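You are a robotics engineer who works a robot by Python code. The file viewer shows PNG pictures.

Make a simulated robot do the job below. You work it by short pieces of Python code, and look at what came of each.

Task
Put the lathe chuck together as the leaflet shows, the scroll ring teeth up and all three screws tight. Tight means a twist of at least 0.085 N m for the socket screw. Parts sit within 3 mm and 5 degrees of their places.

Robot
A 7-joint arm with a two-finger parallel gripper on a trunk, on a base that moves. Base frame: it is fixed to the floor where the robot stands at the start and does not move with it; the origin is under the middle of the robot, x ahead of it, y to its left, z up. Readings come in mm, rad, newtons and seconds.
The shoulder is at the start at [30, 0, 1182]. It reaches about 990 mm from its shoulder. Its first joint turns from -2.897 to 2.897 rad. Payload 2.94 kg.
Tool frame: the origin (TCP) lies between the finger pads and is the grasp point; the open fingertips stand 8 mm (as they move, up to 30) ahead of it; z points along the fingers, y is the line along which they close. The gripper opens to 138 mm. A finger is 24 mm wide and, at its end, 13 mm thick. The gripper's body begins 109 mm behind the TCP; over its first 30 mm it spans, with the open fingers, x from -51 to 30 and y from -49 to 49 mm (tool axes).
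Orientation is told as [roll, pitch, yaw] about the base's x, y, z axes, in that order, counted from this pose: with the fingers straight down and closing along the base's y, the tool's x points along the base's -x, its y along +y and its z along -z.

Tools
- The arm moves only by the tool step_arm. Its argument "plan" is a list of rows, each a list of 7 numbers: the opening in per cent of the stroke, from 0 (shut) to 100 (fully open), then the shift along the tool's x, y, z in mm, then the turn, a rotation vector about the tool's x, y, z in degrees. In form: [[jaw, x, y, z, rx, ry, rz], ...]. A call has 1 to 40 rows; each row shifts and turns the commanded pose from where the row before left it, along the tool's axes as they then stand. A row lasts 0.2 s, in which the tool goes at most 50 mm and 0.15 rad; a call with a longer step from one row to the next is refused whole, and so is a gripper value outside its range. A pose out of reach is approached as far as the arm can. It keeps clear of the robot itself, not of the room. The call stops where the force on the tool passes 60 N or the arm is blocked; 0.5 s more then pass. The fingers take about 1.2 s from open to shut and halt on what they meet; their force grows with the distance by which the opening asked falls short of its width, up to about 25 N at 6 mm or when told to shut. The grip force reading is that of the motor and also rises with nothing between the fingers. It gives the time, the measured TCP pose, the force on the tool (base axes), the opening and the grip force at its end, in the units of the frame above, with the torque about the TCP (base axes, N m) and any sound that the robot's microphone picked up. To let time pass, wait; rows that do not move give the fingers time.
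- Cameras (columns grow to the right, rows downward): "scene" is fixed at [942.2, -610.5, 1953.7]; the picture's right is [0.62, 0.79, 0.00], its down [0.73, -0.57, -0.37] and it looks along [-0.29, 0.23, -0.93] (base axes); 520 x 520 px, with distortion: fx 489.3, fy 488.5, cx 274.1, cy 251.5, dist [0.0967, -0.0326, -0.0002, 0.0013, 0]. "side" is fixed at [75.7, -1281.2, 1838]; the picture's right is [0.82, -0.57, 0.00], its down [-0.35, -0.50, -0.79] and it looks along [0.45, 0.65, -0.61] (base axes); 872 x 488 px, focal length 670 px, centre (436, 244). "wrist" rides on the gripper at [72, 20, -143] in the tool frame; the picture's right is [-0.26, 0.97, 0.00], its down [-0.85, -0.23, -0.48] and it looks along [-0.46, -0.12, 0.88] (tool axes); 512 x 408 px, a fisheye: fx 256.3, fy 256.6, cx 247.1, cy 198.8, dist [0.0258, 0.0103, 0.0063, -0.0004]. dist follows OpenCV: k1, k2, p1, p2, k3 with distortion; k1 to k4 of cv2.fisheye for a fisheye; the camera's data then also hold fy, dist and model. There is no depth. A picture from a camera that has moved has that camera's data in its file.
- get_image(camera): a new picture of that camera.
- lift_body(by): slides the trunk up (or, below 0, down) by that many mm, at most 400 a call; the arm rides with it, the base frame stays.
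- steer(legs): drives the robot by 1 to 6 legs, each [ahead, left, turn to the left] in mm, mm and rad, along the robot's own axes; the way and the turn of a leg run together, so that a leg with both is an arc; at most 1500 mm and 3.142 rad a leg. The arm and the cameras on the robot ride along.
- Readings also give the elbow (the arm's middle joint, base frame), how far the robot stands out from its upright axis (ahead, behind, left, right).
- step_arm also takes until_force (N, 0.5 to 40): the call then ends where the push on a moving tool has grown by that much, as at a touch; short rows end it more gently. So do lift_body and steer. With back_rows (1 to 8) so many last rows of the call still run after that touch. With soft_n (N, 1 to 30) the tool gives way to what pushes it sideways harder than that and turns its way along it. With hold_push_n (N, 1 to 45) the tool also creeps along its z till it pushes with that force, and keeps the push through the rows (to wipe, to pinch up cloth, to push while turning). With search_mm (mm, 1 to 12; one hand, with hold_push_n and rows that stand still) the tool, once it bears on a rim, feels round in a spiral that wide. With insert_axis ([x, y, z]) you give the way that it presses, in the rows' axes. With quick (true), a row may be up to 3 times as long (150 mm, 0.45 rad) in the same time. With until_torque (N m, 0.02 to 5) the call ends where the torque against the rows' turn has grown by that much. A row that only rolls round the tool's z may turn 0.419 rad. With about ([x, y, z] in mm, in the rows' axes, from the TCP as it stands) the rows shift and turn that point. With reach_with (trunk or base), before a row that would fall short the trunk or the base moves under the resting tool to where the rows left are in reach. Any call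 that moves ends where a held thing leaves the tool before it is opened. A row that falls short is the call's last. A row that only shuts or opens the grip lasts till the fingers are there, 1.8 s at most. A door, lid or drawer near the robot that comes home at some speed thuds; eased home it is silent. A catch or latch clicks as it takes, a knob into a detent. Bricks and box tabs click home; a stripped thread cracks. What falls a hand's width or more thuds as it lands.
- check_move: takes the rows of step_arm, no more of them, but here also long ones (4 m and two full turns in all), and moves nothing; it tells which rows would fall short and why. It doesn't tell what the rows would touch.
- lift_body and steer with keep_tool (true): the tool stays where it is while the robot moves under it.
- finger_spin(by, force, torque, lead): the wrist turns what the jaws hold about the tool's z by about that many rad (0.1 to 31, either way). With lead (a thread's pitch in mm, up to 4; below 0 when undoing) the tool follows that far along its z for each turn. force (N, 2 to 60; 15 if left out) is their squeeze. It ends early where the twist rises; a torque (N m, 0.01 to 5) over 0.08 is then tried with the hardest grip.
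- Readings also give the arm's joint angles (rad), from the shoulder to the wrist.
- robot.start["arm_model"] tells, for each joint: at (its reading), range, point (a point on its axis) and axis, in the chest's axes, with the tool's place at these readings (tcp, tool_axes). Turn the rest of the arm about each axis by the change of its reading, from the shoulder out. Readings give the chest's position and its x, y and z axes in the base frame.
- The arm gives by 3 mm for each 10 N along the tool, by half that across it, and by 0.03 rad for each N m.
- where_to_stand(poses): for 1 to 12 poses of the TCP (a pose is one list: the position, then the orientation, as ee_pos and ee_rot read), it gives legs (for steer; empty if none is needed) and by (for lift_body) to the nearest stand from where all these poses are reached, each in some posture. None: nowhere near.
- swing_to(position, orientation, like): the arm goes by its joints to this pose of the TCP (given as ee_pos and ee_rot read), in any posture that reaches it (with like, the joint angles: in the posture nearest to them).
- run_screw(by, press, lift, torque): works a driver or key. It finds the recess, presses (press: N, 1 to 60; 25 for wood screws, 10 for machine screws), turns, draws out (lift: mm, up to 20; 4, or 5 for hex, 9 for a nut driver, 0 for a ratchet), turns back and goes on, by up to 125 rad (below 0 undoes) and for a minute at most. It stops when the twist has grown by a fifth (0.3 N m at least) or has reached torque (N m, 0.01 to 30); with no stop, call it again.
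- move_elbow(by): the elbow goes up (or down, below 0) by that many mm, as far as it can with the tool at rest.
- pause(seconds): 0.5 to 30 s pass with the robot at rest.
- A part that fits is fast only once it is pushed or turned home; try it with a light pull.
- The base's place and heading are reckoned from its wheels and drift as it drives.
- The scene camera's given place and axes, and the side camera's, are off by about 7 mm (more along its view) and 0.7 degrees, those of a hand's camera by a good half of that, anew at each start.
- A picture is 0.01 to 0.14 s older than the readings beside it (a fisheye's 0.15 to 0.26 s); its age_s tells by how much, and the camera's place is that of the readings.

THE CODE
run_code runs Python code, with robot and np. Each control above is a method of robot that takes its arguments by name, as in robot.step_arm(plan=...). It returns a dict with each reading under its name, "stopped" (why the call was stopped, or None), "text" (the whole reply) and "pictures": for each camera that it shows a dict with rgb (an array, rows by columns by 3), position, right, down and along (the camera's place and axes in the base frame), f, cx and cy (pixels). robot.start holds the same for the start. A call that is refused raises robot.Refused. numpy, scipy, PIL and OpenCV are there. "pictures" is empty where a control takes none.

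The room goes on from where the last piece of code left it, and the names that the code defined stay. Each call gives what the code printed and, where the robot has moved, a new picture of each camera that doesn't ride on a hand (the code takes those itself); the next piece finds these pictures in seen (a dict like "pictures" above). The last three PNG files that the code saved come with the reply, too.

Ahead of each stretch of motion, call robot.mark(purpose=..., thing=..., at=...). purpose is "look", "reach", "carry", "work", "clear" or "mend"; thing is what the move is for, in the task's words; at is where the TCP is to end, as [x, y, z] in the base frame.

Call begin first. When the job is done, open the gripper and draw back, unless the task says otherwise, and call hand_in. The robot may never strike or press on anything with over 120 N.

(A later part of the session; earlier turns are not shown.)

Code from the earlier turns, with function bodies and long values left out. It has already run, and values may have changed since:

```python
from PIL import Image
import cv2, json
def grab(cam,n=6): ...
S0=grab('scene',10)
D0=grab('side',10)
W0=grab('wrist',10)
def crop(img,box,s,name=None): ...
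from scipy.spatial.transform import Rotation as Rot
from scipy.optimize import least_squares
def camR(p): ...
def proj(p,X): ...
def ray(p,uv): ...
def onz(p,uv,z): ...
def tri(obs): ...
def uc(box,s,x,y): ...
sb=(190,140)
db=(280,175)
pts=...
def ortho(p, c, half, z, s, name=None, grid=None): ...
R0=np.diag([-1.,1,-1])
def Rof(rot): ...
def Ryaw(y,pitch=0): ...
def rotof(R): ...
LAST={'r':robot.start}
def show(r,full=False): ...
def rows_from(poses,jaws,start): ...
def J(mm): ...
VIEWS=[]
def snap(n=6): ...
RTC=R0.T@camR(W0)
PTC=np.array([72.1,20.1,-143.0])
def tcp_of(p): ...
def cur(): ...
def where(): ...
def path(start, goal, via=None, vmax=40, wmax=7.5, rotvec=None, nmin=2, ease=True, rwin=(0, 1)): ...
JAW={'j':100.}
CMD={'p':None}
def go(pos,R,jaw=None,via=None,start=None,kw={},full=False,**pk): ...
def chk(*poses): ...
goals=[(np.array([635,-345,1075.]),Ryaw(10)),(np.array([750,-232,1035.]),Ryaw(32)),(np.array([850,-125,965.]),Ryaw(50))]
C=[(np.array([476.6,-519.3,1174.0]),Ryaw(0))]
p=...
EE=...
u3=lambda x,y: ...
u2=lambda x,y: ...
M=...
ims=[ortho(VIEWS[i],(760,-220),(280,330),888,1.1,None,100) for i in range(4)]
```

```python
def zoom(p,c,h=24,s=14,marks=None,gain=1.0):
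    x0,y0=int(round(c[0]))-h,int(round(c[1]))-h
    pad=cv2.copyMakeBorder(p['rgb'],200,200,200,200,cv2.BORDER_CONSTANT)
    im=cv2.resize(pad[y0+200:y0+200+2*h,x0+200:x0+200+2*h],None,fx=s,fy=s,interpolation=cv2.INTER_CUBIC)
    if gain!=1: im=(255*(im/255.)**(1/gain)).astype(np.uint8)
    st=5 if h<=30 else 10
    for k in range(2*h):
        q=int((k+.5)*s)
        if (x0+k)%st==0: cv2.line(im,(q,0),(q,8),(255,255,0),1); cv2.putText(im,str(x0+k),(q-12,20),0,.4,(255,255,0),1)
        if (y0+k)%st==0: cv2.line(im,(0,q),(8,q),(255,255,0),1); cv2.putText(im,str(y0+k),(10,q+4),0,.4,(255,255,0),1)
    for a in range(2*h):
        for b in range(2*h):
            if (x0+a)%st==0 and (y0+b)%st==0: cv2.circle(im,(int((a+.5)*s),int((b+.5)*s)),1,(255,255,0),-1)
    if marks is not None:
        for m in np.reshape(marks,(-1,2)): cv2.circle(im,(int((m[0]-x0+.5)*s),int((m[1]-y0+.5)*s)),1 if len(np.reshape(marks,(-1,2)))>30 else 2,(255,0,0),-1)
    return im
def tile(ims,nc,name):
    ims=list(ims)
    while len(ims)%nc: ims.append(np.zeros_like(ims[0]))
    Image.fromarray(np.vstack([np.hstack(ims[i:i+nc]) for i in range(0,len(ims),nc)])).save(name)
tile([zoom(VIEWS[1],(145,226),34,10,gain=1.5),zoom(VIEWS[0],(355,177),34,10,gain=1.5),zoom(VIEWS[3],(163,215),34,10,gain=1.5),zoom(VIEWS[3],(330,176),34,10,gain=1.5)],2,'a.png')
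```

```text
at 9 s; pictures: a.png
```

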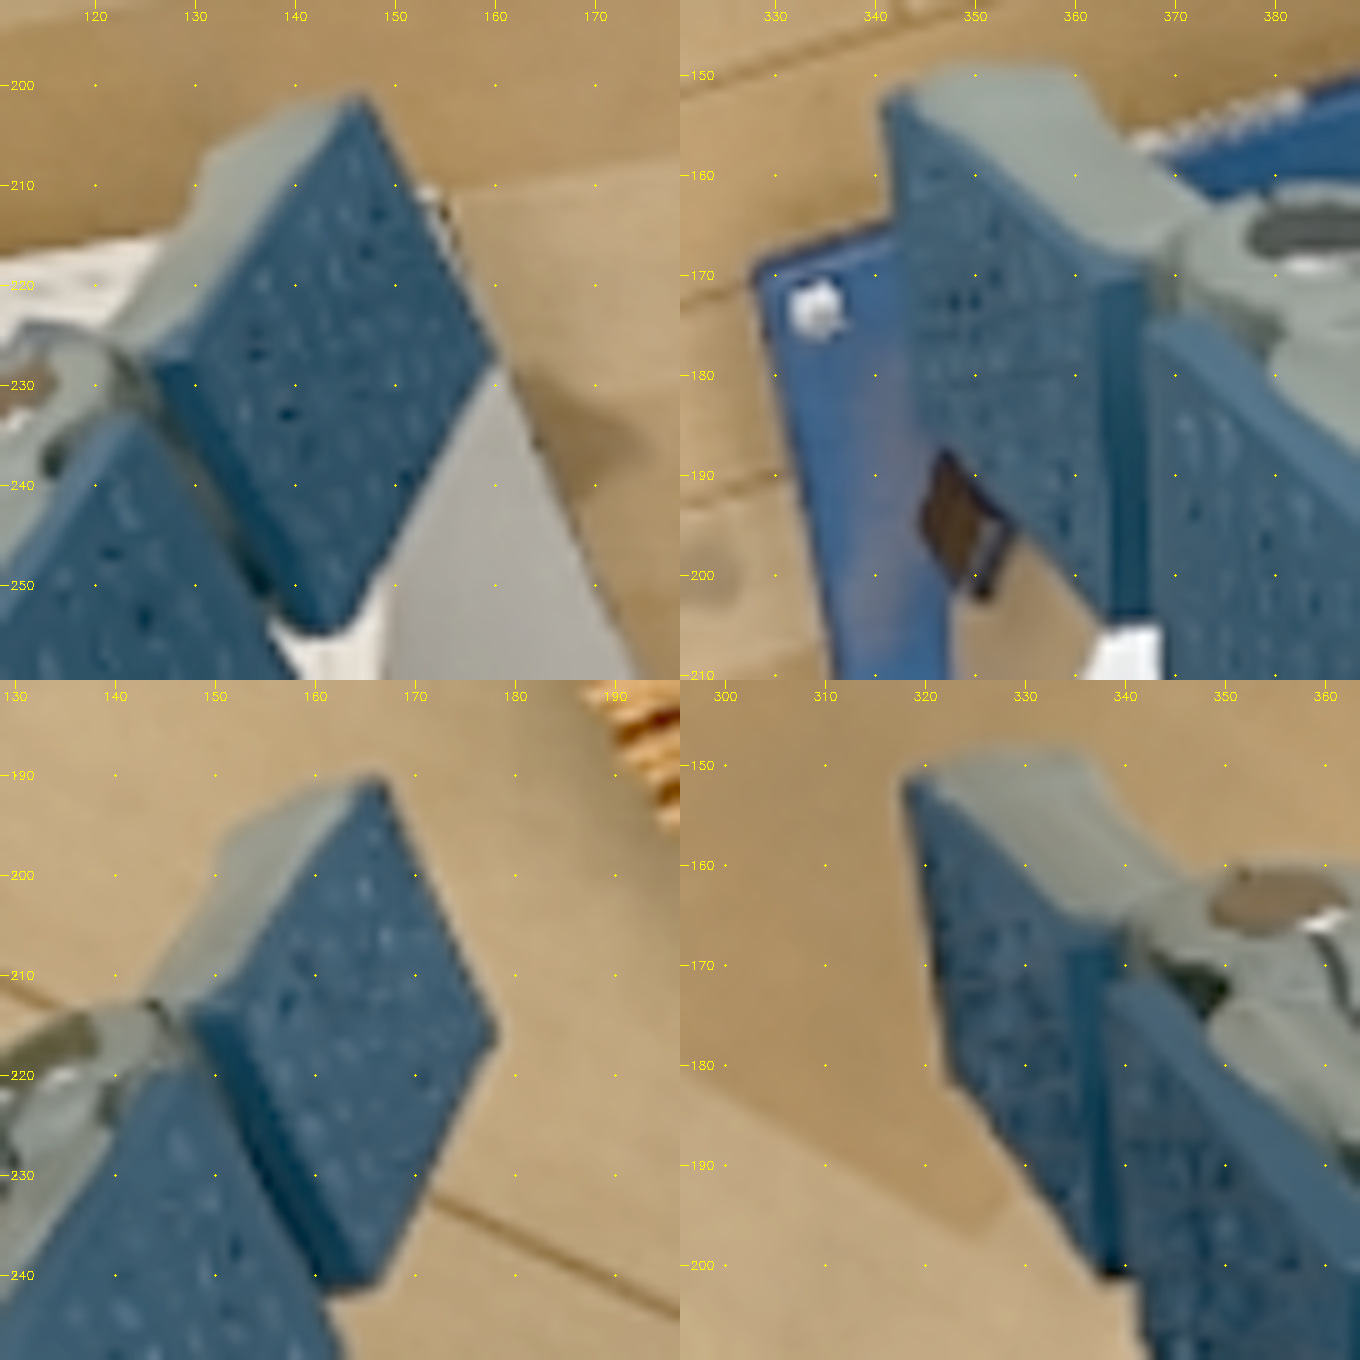

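```python
from scipy.ndimage import gaussian_filter
from scipy.sparse import lil_matrix
def meanpose(v):
    L=[v['cmd'],v['ee'],(v['tcp'],v['R'])]; w=v.get('wts',[.5,.25,.25])
    return sum(a*l[0] for a,l in zip(w,L)),Rot.from_matrix([l[1] for l in L]).mean(weights=w).as_matrix()
def mkcam(v,pos,R):
    c={k:v[k] for k in ('f','cx','cy','fy','dist','model','rgb') if k in v}
    c.update(position=pos,right=R[:,0],down=R[:,1],along=R[:,2]); return c
OBS={k:{i:u3(*xy) for i,xy in o.items()} for k,o in M.items()}
for k in ['h1','h2','h3','c1','c2','c3','s1','s2','s3']:
    OBS[k]['S']=uc(sb,4,*pts[k][0]); OBS[k]['D']=uc(db,5,*pts[k][1])
FING={137.9:[((1,-1,0),(147.0,200.3)),((-1,-1,0),(160.6,227.5)),((1,-1,1),(129.3,227.5)),((-1,-1,1),(145,254.3)),((1,1,0),(340.3,152)),((-1,1,0),(344,184)),((1,1,1),(362,171)),((-1,1,1),(363,205))],
111.9:[((1,-1,0),(166.6,189.4)),((-1,-1,0),(178.7,216.3)),((1,-1,1),(152.2,214)),((-1,-1,1),(166.2,241.3)),((1,1,0),(317.5,151)),((-1,1,0),(322.3,181.5)),((1,1,1),(334,168.7)),((-1,1,1),(337.3,201.5))]}
PAR={'he':np.zeros(6),'zt':np.array([875.]),'fing':np.array([11.,25,0]),'S':np.zeros(6),'D':np.zeros(6)}
def rv(x): return Rot.from_rotvec(np.radians(x)).as_matrix()
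def toolcam(P=None):
    P=P or PAR; return mkcam(W0,PTC+P['he'][:3],rv(P['he'][3:])@RTC)
def toolpose(i,P=None):
    P=P or PAR; v=VIEWS[i]
    if 'mean' not in v: v['mean']=meanpose(v)
    p,R=v['mean']; d=P.get(('v',i),np.zeros(6)); return p+d[:3],rv(d[3:])@R
def cam(i,P=None):
    P=P or PAR
    if i in('S','D'):
        v=S0 if i=='S' else D0; return mkcam(v,v['position']+P[i][:3],rv(P[i][3:])@camR(v))
    if i<0: i+=len(VIEWS)
    p,R=toolpose(i,P); return mkcam(VIEWS[i],p+R@(PTC+P['he'][:3]),R@rv(P['he'][3:])@RTC)
EXTRA=[]
def resid(P,detail=False):
    out={}
    ids=set(i for o in OBS.values() for i in o)|set(range(len(VIEWS)))
    cams={i:cam(i,P) for i in ids}
    for i in sorted(ids,key=str):
        ks=[k for k in OBS if i in OBS[k]]
        if ks: out[('o',i)]=((proj(cams[i],np.array([P[k] for k in ks]))-np.array([OBS[k][i] for k in ks]))/0.3).ravel()
        if i in('S','D'): out[('p',i)]=P[i]/np.array([10,10,8,.6,.6,.6])
        else: out[('p',i)]=P[('v',i)]/np.array([.6,.6,.6,.12,.12,.12])/VIEWS[i].get('loose',1)
    out['he']=P['he']/np.array([3,3,3,.35,.35,.35])
    out['zt']=np.array([P[k][2]-P['zt'][0] for k in OBS if k[0]=='t'])/.1
    out['flat']=np.array([P[a+'1'][2]-P[a+b][2] for a in 'hcs' for b in '23'])/.1
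    tc=toolcam(P); a,Lp,dl=P['fing']
    for w,o in FING.items():
        X=np.array([[s[0]*a,s[1]*(w/2+dl),P[('z',w)][0]-s[2]*Lp] for s,_ in o])
        out[('f',w)]=((proj(tc,X)-np.array([u for _,u in o]))/.5).ravel()
    out['fp']=np.array([dl/.5,(P[('z',137.9)][0]-8)/1.])
    for n,f in enumerate(EXTRA): out.update(f(P,cams))
    return out if detail else np.concatenate(list(out.values()))
def solve(keys=None,quiet=False):
    for i in range(len(VIEWS)): PAR.setdefault(('v',i),np.zeros(6))
    for w in FING: PAR.setdefault(('z',w),np.array([15.]))
    for k,o in OBS.items():
        if k not in PAR: PAR[k]=tri([(cam(i),uv) for i,uv in o.items()])[0]
    keys=keys or list(PAR); ix=np.cumsum([0]+[len(PAR[k]) for k in keys])
    def un(x):
        P=dict(PAR); P.update({k:x[a:b] for k,a,b in zip(keys,ix[:-1],ix[1:])}); return P
    s=least_squares(lambda x:resid(un(x)),np.concatenate([PAR[k] for k in keys]),loss='soft_l1',f_scale=2,x_scale='jac',max_nfev=25,ftol=1e-5)
    PAR.update(un(s.x)); sd=np.sqrt(np.diag(np.linalg.pinv(s.jac.T@s.jac))); global SD; SD={k:sd[a:b] for k,a,b in zip(keys,ix[:-1],ix[1:])}
    if not quiet:
        print({k:round(float(np.sqrt(np.mean(v**2))),2) for k,v in resid(PAR,True).items() if len(v)})
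        for k in keys:
            if not(isinstance(k,str) and k[0]=='t'): print(k,PAR[k],'+-',SD[k])
solve()
```

```text
{('p', 0): 0.0, ('o', 1): 0.77, ('p', 1): 0.76, ('o', 2): 0.67, ('p', 2): 1.04, ('o', 3): 0.57, ('p', 3): 0.77, ('o', 'D'): 0.42, ('p', 'D'): 0.58, ('o', 'S'): 0.5, ('p', 'S'): 0.59, 'he': 0.86, 'zt': 0.1, 'flat': 0.08, ('f', 137.9): 1.52, ('f', 111.9): 1.34, 'fp': 0.81}
he [ 0.12  1.88 -2.23 -0.25  0.6   0.07] +- [0.61 0.48 1.47 0.13 0.14 0.1 ]
zt [875.02] +- [1.92]
fing [11.3  33.56 -0.1 ] +- [0.15 0.46 0.42]
S [ 9.72 -7.25 -2.78 -0.15 -0.24  0.3 ] +- [5.75 4.35 4.23 0.26 0.3  0.14]
D [ 9.66 -9.21 -2.35 -0.21  0.02  0.07] +- [4.57 4.67 4.88 0.16 0.17 0.16]
('v', 0) [ 0. -0. -0. -0.  0.  0.] +- [0.6  0.6  0.6  0.12 0.12 0.12]
('v', 1) [-0.09 -0.08 -0.59 -0.13 -0.06  0.12] +- [0.52 0.53 0.57 0.11 0.1  0.09]
('v', 2) [-0.31  1.07  0.48  0.18 -0.06 -0.  ] +- [0.43 0.53 0.46 0.12 0.1  0.08]
('v', 3) [ 0.4  -0.84  0.18 -0.08  0.03 -0.09] +- [0.55 0.65 0.51 0.11 0.11 0.09]
('z', 137.9) [9.13] +- [1.15]
('z', 111.9) [19.75] +- [1.23]
h1 [ 622.82 -320.65  973.48] +- [0.72 0.58 1.75]
h2 [ 716.81 -349.69  973.48] +- [0.78 0.59 1.75]
h3 [ 694.95 -253.9   973.46] +- [0.7  0.53 1.75]
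c1 [ 860.02 -343.18  885.15] +- [1.06 0.74 1.9 ]
c2 [ 956.89 -355.22  885.15] +- [1.35 0.87 1.9 ]
c3 [ 918.84 -265.31  885.15] +- [1.19 0.73 1.9 ]
s1 [719.58 -68.68 901.21] +- [0.77 0.96 1.89]
s2 [716.72 -32.63 901.22] +- [0.79 1.1  1.9 ]
s3 [714.17   3.44 901.21] +- [0.82 1.25 1.9 ]
at 9 s; pictures: none, as the robot has not moved
```

```python
def gray(c): return c['rgb'].astype(np.float32).mean(2)
def samp(c,X,g=None):
    uv=proj(c,X).astype(np.float32); return cv2.remap(gray(c) if g is None else g,uv[...,0],uv[...,1],cv2.INTER_CUBIC)
def grid(X,h,st):
    a=np.arange(-h,h+1e-6,st); A,B=np.meshgrid(a,a,indexing='ij'); return np.stack([X[0]+A,X[1]+B,np.full_like(A,X[2])],-1)
def blob(c,X,r):
    X=np.array(X,float)
    for it in range(4):
        G=grid(X,r*1.3,.2); I=samp(c,G); d=np.hypot(G[...,0]-X[0],G[...,1]-X[1])
        bg=np.median(I[(d>r*.9)&(d<r*1.2)]); lo=I[d<r].min(); w=np.clip((bg-I)/(bg-lo)-.3,0,.35)*(d<r)
        X=(G*w[...,None]).sum((0,1))/w.sum()
    return X
def woodmask(c):
    hsv=cv2.cvtColor(cv2.GaussianBlur(c['rgb'],(0,0),.8),cv2.COLOR_RGB2HSV)
    m=(hsv[...,0]>10)&(hsv[...,0]<26)&(hsv[...,1]>60)&(hsv[...,1]<200)&(hsv[...,2]>60)
    return cv2.erode(m.astype(np.uint8),np.ones((5,5),np.uint8),borderValue=0).astype(np.float32)
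def pxsize(c,X):
    Jm=np.stack([proj(c,X+e)-proj(c,X) for e in np.eye(3)[:2]]); return 1/np.linalg.svd(Jm)[1].min()
def match(ca,cb,X,h=14,m=5,st=.5):
    Ga=grid(X,h,st); Gb=grid(X,h+m,st)
    if samp(ca,Ga,woodmask(ca)).min()<.5 or samp(cb,Ga,woodmask(cb)).min()<.5: return None,0
    sa,sb_=pxsize(ca,X),pxsize(cb,X); sm=max(sa,sb_)
    def f(c,s):
        I=samp(c,Gb); return gaussian_filter(I,np.sqrt((.8*sm)**2-(.7*s)**2)/st)-gaussian_filter(I,7/st)
    k=int(m/st); A=f(ca,sa)[k:-k,k:-k]; B=f(cb,sb_)
    Rr=cv2.matchTemplate(B,A,cv2.TM_CCOEFF_NORMED); i,j=np.unravel_index(Rr.argmax(),Rr.shape)
    if min(i,j)<2 or max(i,j)>Rr.shape[0]-3: return None,0
    g=np.array([Rr[i+1,j]-Rr[i-1,j],Rr[i,j+1]-Rr[i,j-1]])/2
    hxy=(Rr[i+1,j+1]+Rr[i-1,j-1]-Rr[i+1,j-1]-Rr[i-1,j+1])/4
    Hh=np.array([[Rr[i+1,j]+Rr[i-1,j]-2*Rr[i,j],hxy],[hxy,Rr[i,j+1]+Rr[i,j-1]-2*Rr[i,j]]])
    ev=np.linalg.eigvalsh(-Hh)
    if ev[0]<.15*ev[1]: return None,0
    dd=(np.array([i,j])-k-np.linalg.solve(Hh,g))*st
    return X+np.r_[dd,0],Rr[i,j]
REF={}
def addtable(i,maxn=25):
    c=cam(i); G=grid([740,-200,PAR['zt'][0]],380,1.); I=samp(c,G); Mk=samp(c,G,woodmask(c))>.5
    Mk=cv2.erode(Mk.astype(np.uint8),np.ones((35,35),np.uint8))
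    Mk[np.linalg.norm(G-c['position'],axis=-1)>480]=0
    for k in OBS:
        if k[0]=='t': Mk[np.linalg.norm(G-PAR[k],axis=-1)<22]=0
    F=gaussian_filter(I,1.5)-gaussian_filter(I,7)
    cs=cv2.goodFeaturesToTrack(F,maxn,.02,25,mask=Mk,blockSize=11)
    for x,y in (cs.reshape(-1,2) if cs is not None else []):
        k='t%d'%(100+len(REF)); X=G[int(y),int(x)].copy(); PAR[k]=X; OBS[k]={i:proj(c,X)}; REF[k]=i
def matchtable(ids,thr=.8):
    cams={i:cam(i) for i in set(ids)|set(REF.values())}; n={i:0 for i in ids}
    for k,r in REF.items():
        if k not in OBS: continue
        X=onz(cams[r],OBS[k][r],PAR['zt'][0])
        for i in ids:
            if i==r: continue
            Y,s=match(cams[r],cams[i],X); OBS[k].pop(i,None)
            if s>thr: OBS[k][i]=proj(cams[i],Y); n[i]+=1
    print('matched',n)
def prune():
    for k in list(OBS):
        if k[0]=='t' and len(OBS[k])<2: del OBS[k],PAR[k]
for k in ['t1','t2','t3','t4']: del OBS[k],PAR[k]
for k in ['h1','h2','h3','c1','c2','c3']:
    for i in OBS[k]:
        if k=='c2' and i in (1,3,'D'): continue
        OBS[k][i]=proj(cam(i),blob(cam(i),PAR[k],5.5))
for i in (3,2,1): addtable(i,16)
matchtable([0,1,2,3,'S','D']); prune(); print(len(OBS))
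import time; t=time.time(); solve(); print(time.time()-t)
```

```text
matched {0: 17, 1: 6, 2: 12, 3: 0, 'S': 24, 'D': 14}
39
{('o', 0): 0.29, ('p', 0): 0.46, ('o', 1): 0.34, ('p', 1): 0.9, ('o', 2): 0.32, ('p', 2): 0.97, ('o', 3): 0.37, ('p', 3): 0.71, ('o', 'D'): 0.39, ('p', 'D'): 0.54, ('o', 'S'): 0.35, ('p', 'S'): 0.51, 'he': 0.78, 'zt': 0.03, 'flat': 0.04, ('f', 137.9): 1.55, ('f', 111.9): 1.36, 'fp': 0.29}
he [ 0.85  2.11 -3.35 -0.21  0.41  0.09] +- [0.55 0.35 1.37 0.08 0.09 0.09]
zt [874.73] +- [1.63]
fing [11.36 33.56  0.16] +- [0.15 0.45 0.43]
S [ 5.39 -5.25 -1.71 -0.24 -0.45  0.27] +- [2.83 2.39 2.46 0.13 0.14 0.1 ]
D [10.14 -6.83 -2.94 -0.19  0.02  0.  ] +- [2.6  2.58 2.86 0.08 0.09 0.1 ]
('v', 0) [-0.09 -0.17  0.19 -0.06 -0.04  0.1 ] +- [0.53 0.54 0.53 0.09 0.08 0.07]
('v', 1) [ 0.06  0.25 -1.   -0.15  0.03  0.06] +- [0.4  0.42 0.45 0.08 0.08 0.07]
('v', 2) [-0.44  0.74  0.3   0.2   0.04 -0.06] +- [0.4  0.45 0.41 0.09 0.09 0.07]
('v', 3) [ 0.41 -0.79  0.33 -0.04 -0.04 -0.06] +- [0.51 0.57 0.44 0.09 0.09 0.07]
('z', 137.9) [8.26] +- [0.97]
('z', 111.9) [18.94] +- [1.06]
h1 [ 623.09 -320.66  975.28] +- [0.68 0.49 1.58]
h2 [ 716.57 -349.67  975.28] +- [0.74 0.46 1.58]
h3 [ 694.7  -254.18  975.28] +- [0.68 0.46 1.58]
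c1 [ 859.83 -343.19  886.65] +- [0.92 0.57 1.64]
c2 [ 956.82 -355.09  886.66] +- [1.09 0.68 1.65]
c3 [ 918.65 -265.54  886.65] +- [0.99 0.62 1.65]
s1 [719.75 -69.05 903.03] +- [0.72 0.73 1.64]
s2 [716.95 -33.11 903.04] +- [0.73 0.82 1.64]
s3 [714.43   2.89 903.03] +- [0.75 0.9  1.64]
1.0832469463348389
at 9 s; pictures: none, as the robot has not moved
```

```python
CH=np.mean([PAR[k] for k in('h1','h2','h3')],0); print(CH,[(np.degrees(np.arctan2(*(PAR[k]-CH)[1::-1])),np.linalg.norm(PAR[k]-CH)) for k in('h1','h2','h3')])
CV=np.mean([PAR[k] for k in('c1','c2','c3')],0); print(CV,[(np.degrees(np.arctan2(*(PAR[k]-CV)[1::-1])),np.linalg.norm(PAR[k]-CV)) for k in('c1','c2','c3')])
tile([ortho(cam(1),CH,70,CH[2],5,None,20),ortho(cam(2),CH,70,CH[2],5,None,20),ortho(cam(3),(868,-127),50,885,7,None,20),ortho(cam(2),(868,-127),50,885,7,None,20)],2,'a.png')
tile([zoom(cam(3),(231,167),52,7),zoom(cam(2),(290,233),52,7),zoom(cam(1),(374,250),26,14),zoom(cam('D'),(427,201),26,14)],2,'b.png')
```

```text
[ 678.12 -308.17  975.28] [(np.float64(-167.21530230534304), np.float64(56.429724196904985)), (np.float64(-47.18520067218325), np.float64(56.576797787127056)), (np.float64(72.92898265836033), np.float64(56.477694505054686))]
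[ 911.76 -321.27  886.65] [(np.float64(-157.12466067325502), np.float64(56.373068857821664)), (np.float64(-36.8901231248828), np.float64(56.33446664427951)), (np.float64(82.95845735667181), np.float64(56.153883935821085))]
at 9 s; pictures: a.png, b.png
```

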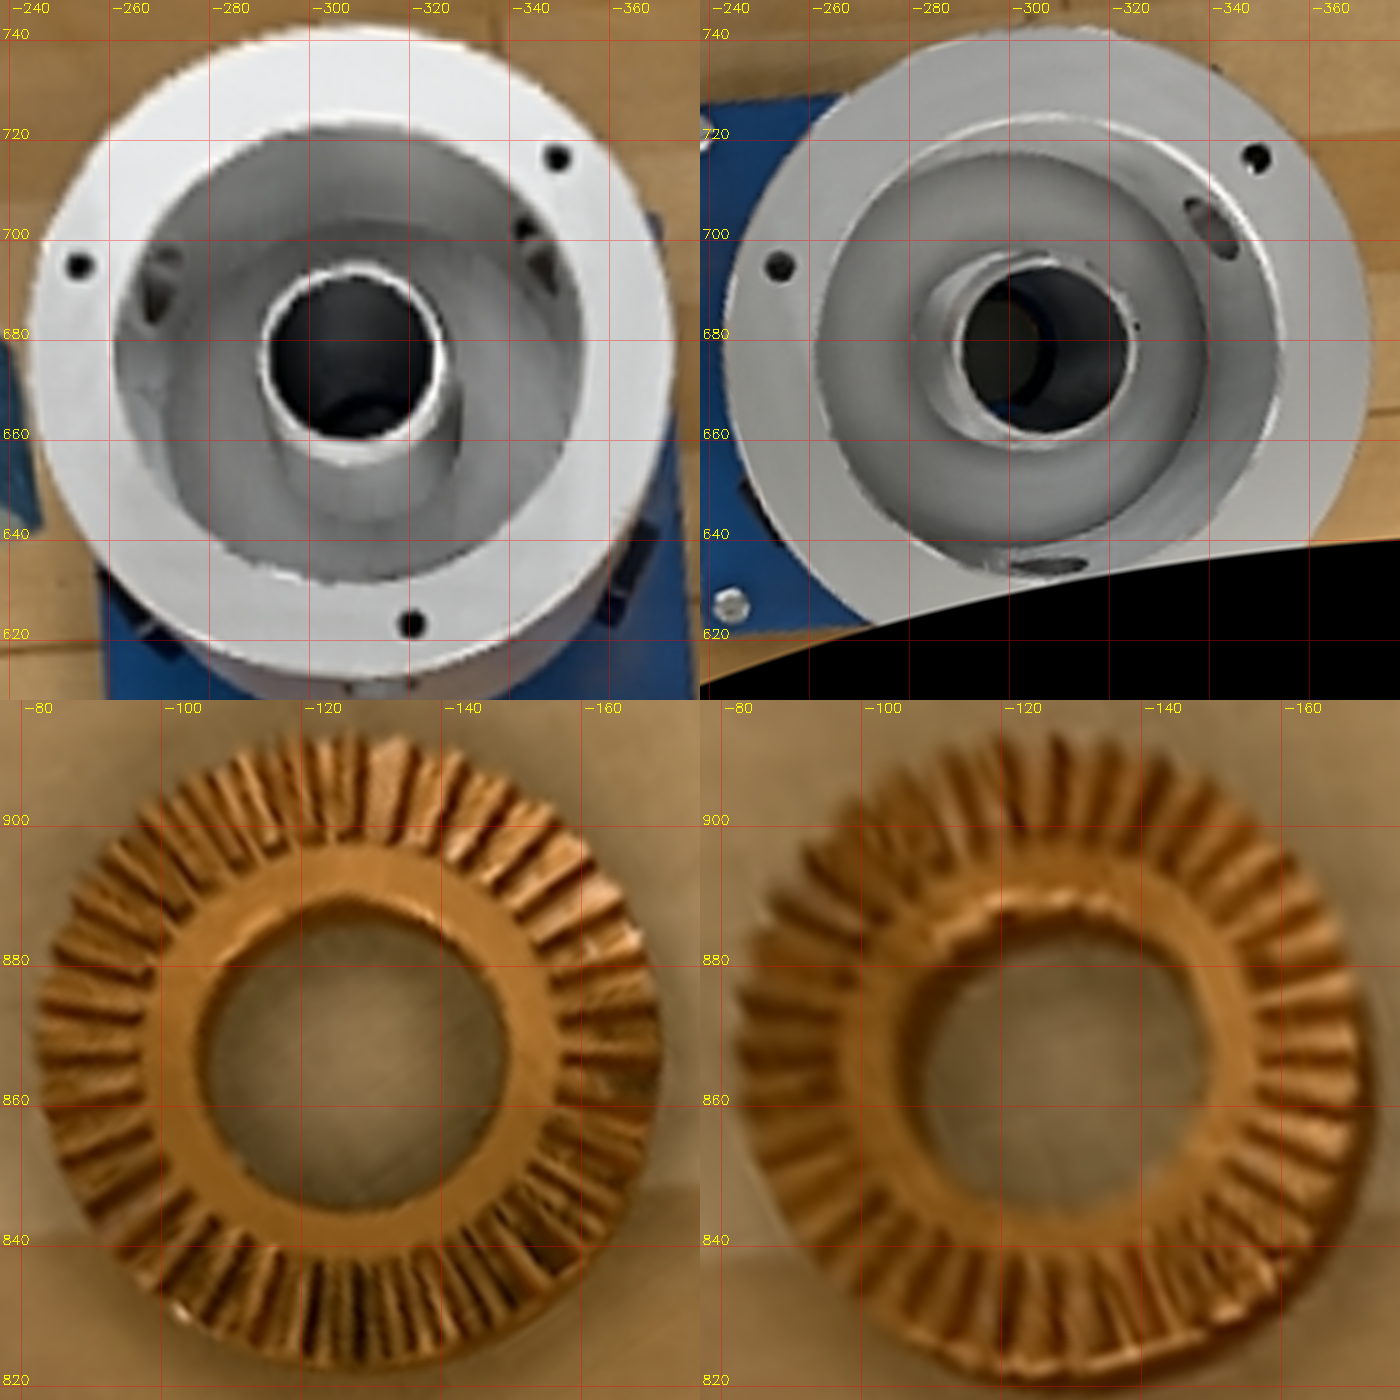

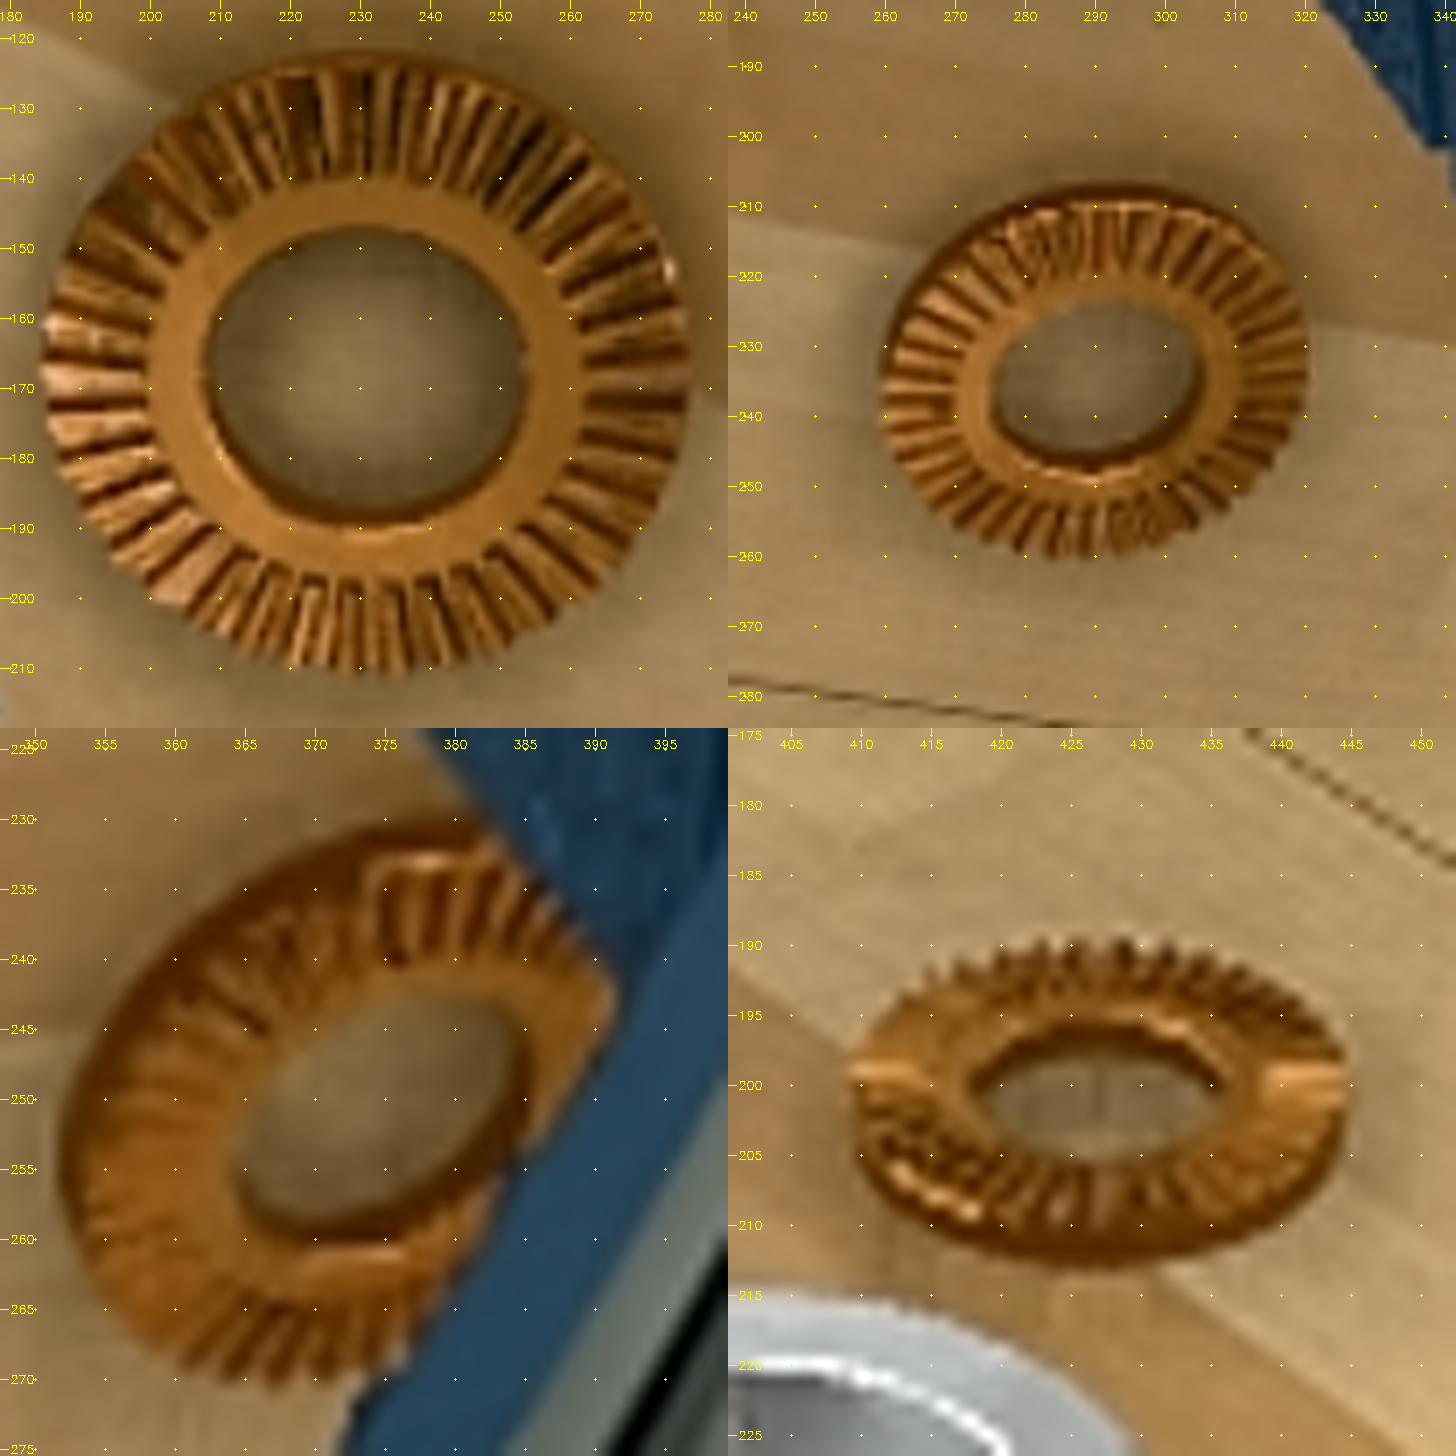

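```python
CMD['p']=C[-1]
def run(ps,jaws=None,kw={},full=False):
    st=CMD['p']
    if jaws is None: jaws=[JAW['j']]*len(ps)
    JAW['j']=jaws[-1]
    r=show(robot.step_arm(plan=rows_from(ps,jaws,st),**kw),full)
    CMD['p']=(np.array(ps[-1][0],float),ps[-1][1]); CMD['ok']=not r['stopped'] and not any(k in kw for k in('hold_push_n','soft_n'))
    if not full: print('rows',len(ps),'q',np.array(r['joint angles']))
    extra=[l for l in r['text'].split('\n') if l.split(':')[0] not in robot.start]
    if extra and not full: print(extra)
    return r
def go(pos,R,jaw=None,via=None,kw={},full=False,**pk):
    if jaw is not None: JAW['j']=jaw
    return run(path(CMD['p'],(pos,R),via,**pk),None,kw,full)
def snap(n=6):
    p=grab('wrist',n); p['tcp'],p['R']=tcp_of(p); r=LAST['r']; p['w']=r['width']; p['ee']=(np.array(r['ee_pos'],float),Rof(r['ee_rot'])); p['cmd']=CMD['p']; p['F']=np.array(r['wrist_force'])
    if not CMD.get('ok',True): p['wts']=[1e-9,.5,.5]; p['loose']=1.6
    VIEWS.append(p); PAR[('v',len(VIEWS)-1)]=np.zeros(6); print('view',len(VIEWS)-1); return p
def locate(pts=(),table=True,r=5.5):
    i=len(VIEWS)-1
    for it in range(2):
        if table: matchtable([i])
        for k in pts: OBS[k][i]=proj(cam(i),blob(cam(i),PAR[k],r))
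        solve([('v',i)],True)
    p,R=toolpose(i); c=CMD['p']; rs=resid(PAR,True).get(('o',i),np.zeros(1))
    print('vision TCP',p,np.degrees(rotof(R)),'minus cmd',p-c[0],np.degrees(Rot.from_matrix(R@c[1].T).as_rotvec()),'rms',rs.std().round(2),'max',np.abs(rs).max().round(2),'sd',SD[('v',i)])
    return p,R
robot.mark(purpose='reach',thing='scroll ring',at=[867.6,-127,904])
r=go([867.0,-127,904],Ryaw(55),jaw=J(103),via=[[867,-127,935]],vmax=25)
p=snap(); crop(p['rgb'],(0,0,512,408),3,'w.png'); locate(['c1','c3'])
```

```text
t 10.1 pos [ 867.2 -125.9  904.2] rot [ 0.11 -0.11 55.12] F [ 0.2  0.3 -0.6] T [0.0, -0.01, 0.01] w 103.1 g 0.0 stop None
rows 5 q [-0.01  1.22  0.36  0.77 -0.36  1.19 -0.68]
["joints allow a turn about the tool's z of: [4.014, -2.443]"]
view 4
matched {4: 5}
matched {4: 5}
vision TCP [ 868.1  -126.72  904.69] [-0.14  0.09 54.84] minus cmd [1.1  0.28 0.69] [-0.16 -0.06 -0.15] rms 0.8 max 2.16 sd [0.16 0.14 0.19 0.09 0.09 0.04]
at 10 s; pictures: scene, side, w.png
```

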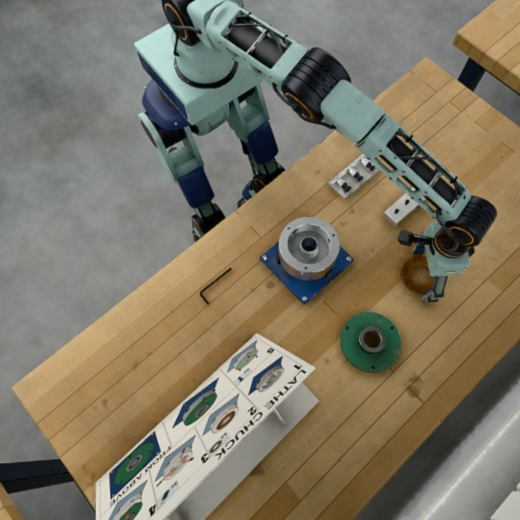

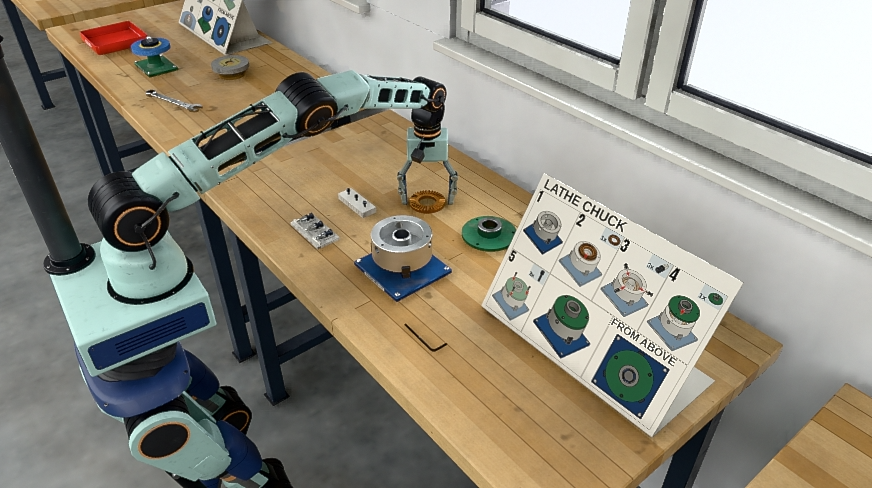

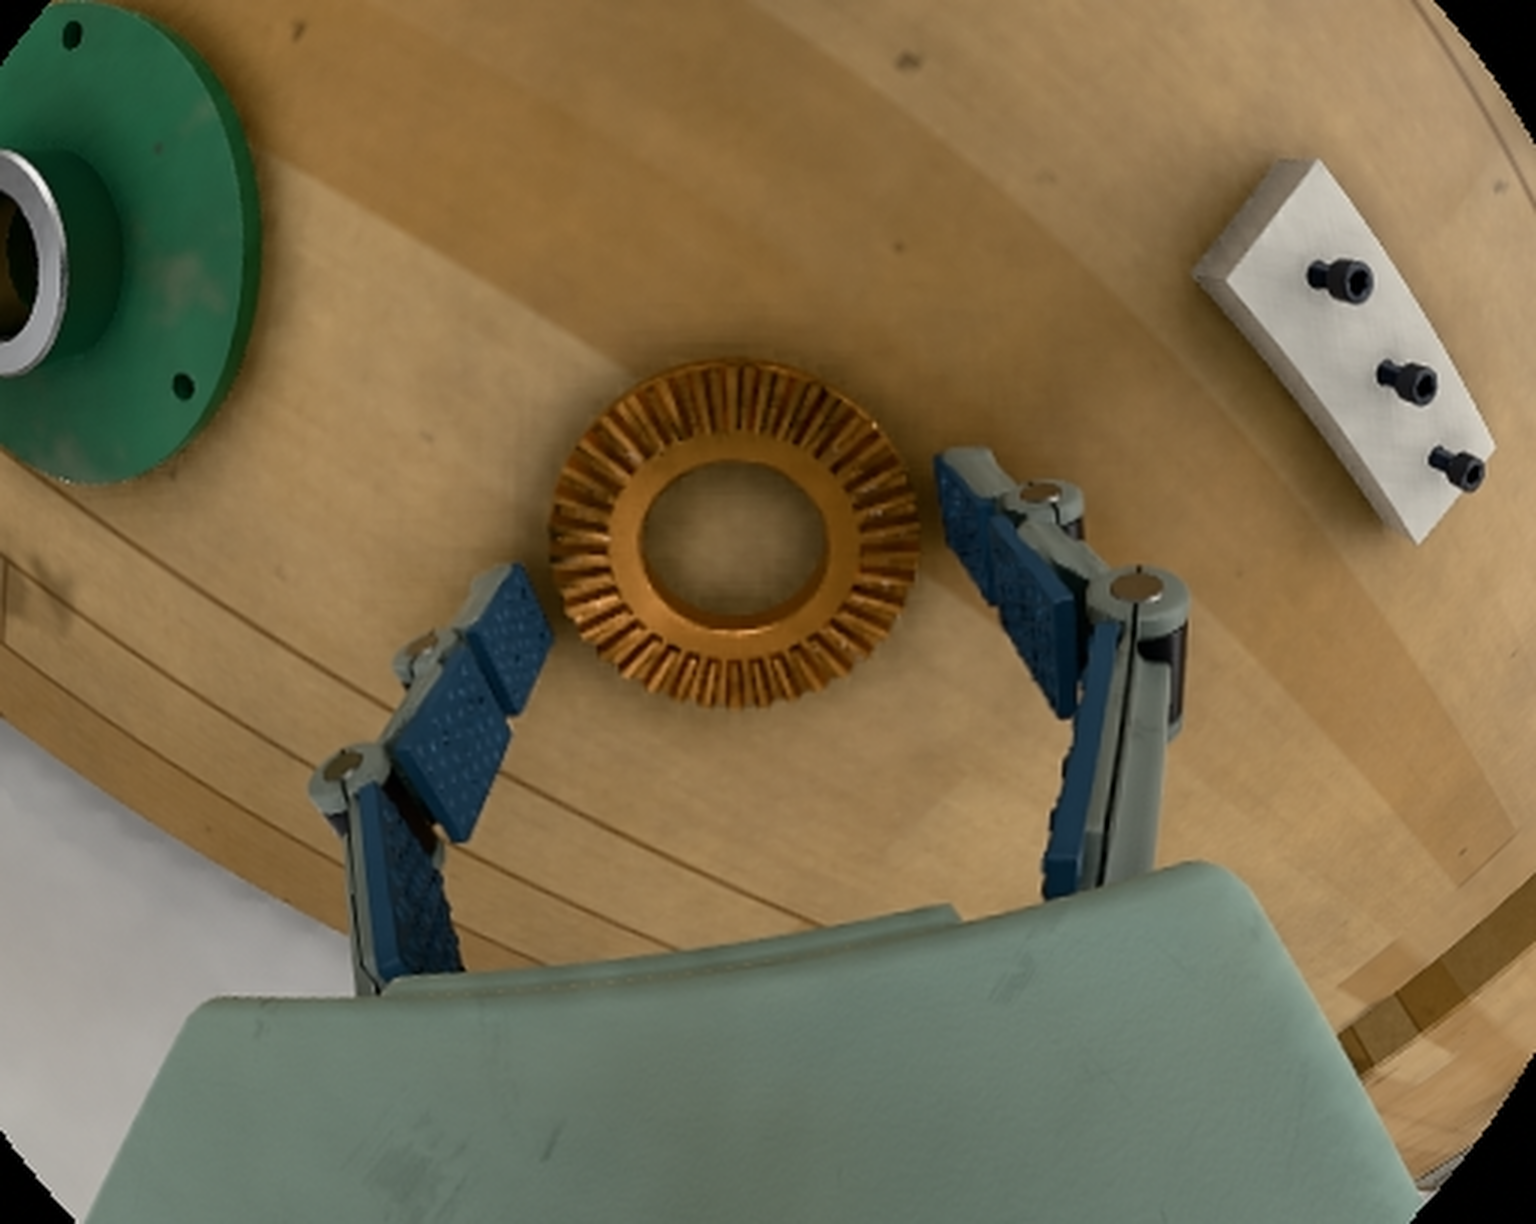

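```python
for k,xy in zip(('s1','s2','s3'),((1358,282),(1424,385),(1472,472))): OBS[k][4]=u3(*xy)
FING[103.1]=[((1,-1,0),u3(519,562)),((-1,-1,0),u3(555,640)),((1,1,0),u3(933,458)),((-1,1,0),u3(947,547))]
solve()
def circ(c,r,n=120,a0=0,a1=360):
    a=np.radians(np.linspace(a0,a1,n,endpoint=False)); return np.array(c,float)+r*np.stack([np.cos(a),np.sin(a),0*a],1)
def edges(c,ctr,r,m=2,n=90,a0=0,a1=360,sign=0,g=None):
    rr=np.arange(r-m,r+m,.1); X=np.stack([circ(ctr,q,n,a0,a1) for q in rr],1)
    I=samp(c,X,g); D=gaussian_filter(I,(0,3),order=(0,1)); D=np.abs(D) if sign==0 else D*sign
    j=D.argmax(1); ok=(j>3)&(j<len(rr)-4); return X[np.arange(n),j][ok],D.max(1)[ok]
def fitc(X):
    s=least_squares(lambda q:np.hypot(X[:,0]-q[0],X[:,1]-q[1])-q[2],np.r_[X.mean(0)[:2],10],loss='cauchy',f_scale=.15); return s.x,np.median(np.abs(s.fun)).round(2),len(X)
for z in (883,885,887):
    print(z,[fitc(edges(cam(i),(867.6,-127,z),22.5,g=cam(i)['rgb'][...,0].astype(np.float32),sign=1)[0]) for i in (2,3,4)])
c=cam(4); zt=PAR['zt'][0]
mk=np.vstack([proj(c,circ((867.6,-127,z),r)) for z,r in((zt,45),(zt+10,45),(zt,22),(zt+10,22.5))])
tile([zoom(c,(245,178),70,9,mk,1.5)],1,'a.png'); print(toolpose(4)[0])
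```

```text
{('o', 0): 0.31, ('p', 0): 0.6, ('o', 1): 0.43, ('p', 1): 0.83, ('o', 2): 0.38, ('p', 2): 1.2, ('o', 3): 0.43, ('p', 3): 0.47, ('o', 4): 0.6, ('p', 4): 1.22, ('o', 'D'): 0.4, ('p', 'D'): 0.6, ('o', 'S'): 0.42, ('p', 'S'): 0.54, 'he': 0.79, 'zt': 0.05, 'flat': 0.05, ('f', 137.9): 1.59, ('f', 111.9): 1.48, ('f', 103.1): 1.19, 'fp': 0.24}
he [ 0.57  2.19 -3.02 -0.16  0.49  0.06] +- [0.52 0.34 1.33 0.07 0.09 0.08]
zt [874.22] +- [1.52]
fing [11.44 33.5  -0.12] +- [0.14 0.44 0.4 ]
S [ 6.62 -4.79 -2.81 -0.24 -0.4   0.35] +- [2.78 2.35 2.31 0.13 0.14 0.09]
D [11.57 -7.72 -2.95 -0.19  0.05  0.07] +- [2.53 2.37 2.81 0.08 0.09 0.09]
('v', 0) [-0.01 -0.18  0.33 -0.03 -0.08  0.13] +- [0.52 0.53 0.54 0.08 0.09 0.07]
('v', 1) [ 0.04  0.32 -0.98 -0.1   0.01  0.09] +- [0.4  0.42 0.42 0.08 0.08 0.06]
('v', 2) [-0.6   0.93  0.23  0.26  0.06 -0.02] +- [0.36 0.4  0.36 0.09 0.08 0.06]
('v', 3) [-0.05 -0.61  0.2   0.04 -0.03 -0.01] +- [0.4  0.42 0.36 0.08 0.09 0.07]
('z', 137.9) [8.22] +- [0.96]
('z', 111.9) [18.91] +- [1.06]
h1 [ 623.08 -320.58  974.79] +- [0.65 0.47 1.49]
h2 [ 716.59 -349.52  974.79] +- [0.69 0.43 1.49]
h3 [ 694.6  -254.03  974.79] +- [0.62 0.42 1.49]
c1 [ 859.78 -342.83  885.94] +- [0.8  0.5  1.53]
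c2 [ 956.77 -354.7   885.95] +- [0.95 0.6  1.53]
c3 [ 918.53 -265.12  885.94] +- [0.84 0.51 1.53]
s1 [719.25 -69.25 903.37] +- [0.6  0.58 1.51]
s2 [716.38 -33.47 903.38] +- [0.61 0.65 1.52]
s3 [713.71   2.19 903.37] +- [0.63 0.73 1.52]
('v', 4) [ 0.55 -0.28  0.05 -0.27 -0.09 -0.18] +- [0.43 0.43 0.38 0.11 0.1  0.07]
('z', 103.1) [21.03] +- [1.15]
883 [(array([ 866.65, -126.56,   22.68]), np.float64(0.37), 90), (array([ 867.01, -126.76,   22.57]), np.float64(0.17), 90), (array([ 867.07, -126.82,   22.58]), np.float64(0.16), 90)]
885 [(array([ 866.13, -127.34,   22.38]), np.float64(0.29), 88), (array([ 866.32, -127.1 ,   22.36]), np.float64(0.16), 90), (array([ 866.36, -127.34,   22.33]), np.float64(0.17), 90)]
887 [(array([ 866.37, -127.36,   22.71]), np.float64(0.35), 77), (array([ 866.05, -127.45,   22.31]), np.float64(0.11), 87), (array([ 866.02, -127.71,   22.27]), np.float64(0.13), 75)]
[ 867.83 -126.45  904.08]
at 10 s; pictures: a.png
```

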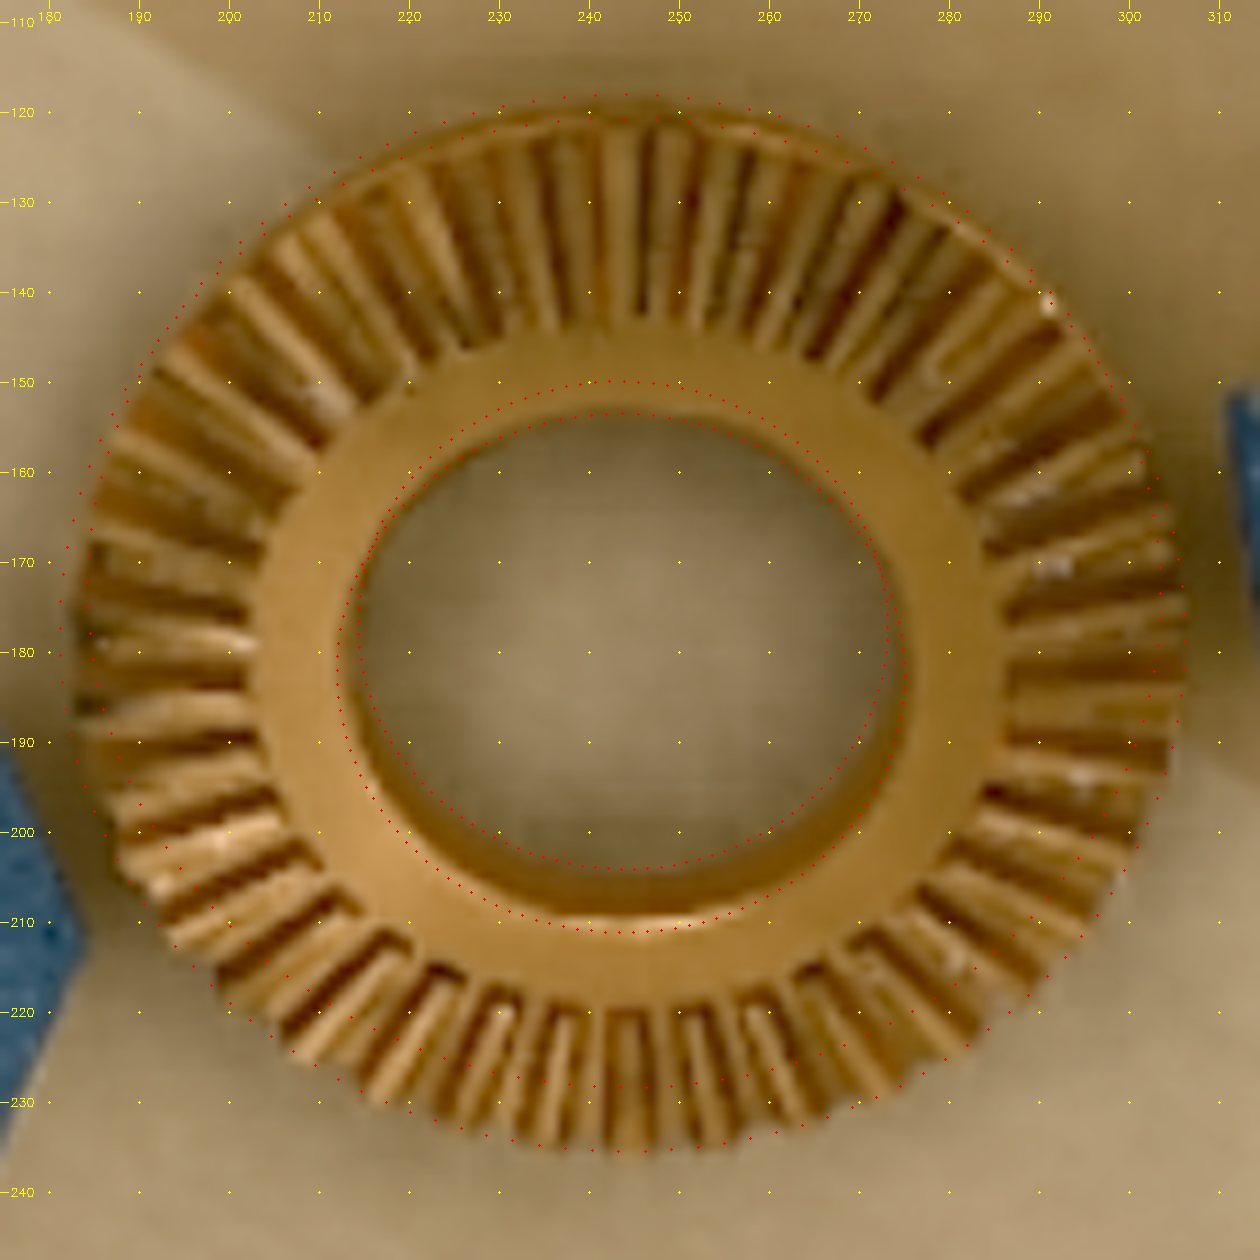

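```python
def grip(j,n=1,d=(0,0,0),kw={}):
    p,R=CMD['p']; q=p+np.array(d,float)
    return run([(q,R)]*n,[j]*n,kw)
p0,R=CMD['p']; q=p0+[-.5,-.3,-2.2]
r=run([(q,R),(q,R)],[J(95),0])
p=snap(); crop(p['rgb'],(120,80,380,300),4,'w.png')
```

```text
t 11.2 pos [ 867.9 -125.   905.5] rot [-0.06 -0.11 54.95] F [-2.3  0.4  6.8] T [-0.12, -0.25, -0.02] w 88.8 g 25.0 stop None
rows 2 q [-0.01  1.23  0.36  0.76 -0.37  1.2  -0.68]
["joints allow a turn about the tool's z of: [4.014, -2.443]"]
view 5
at 11 s; pictures: scene, side, w.png
```

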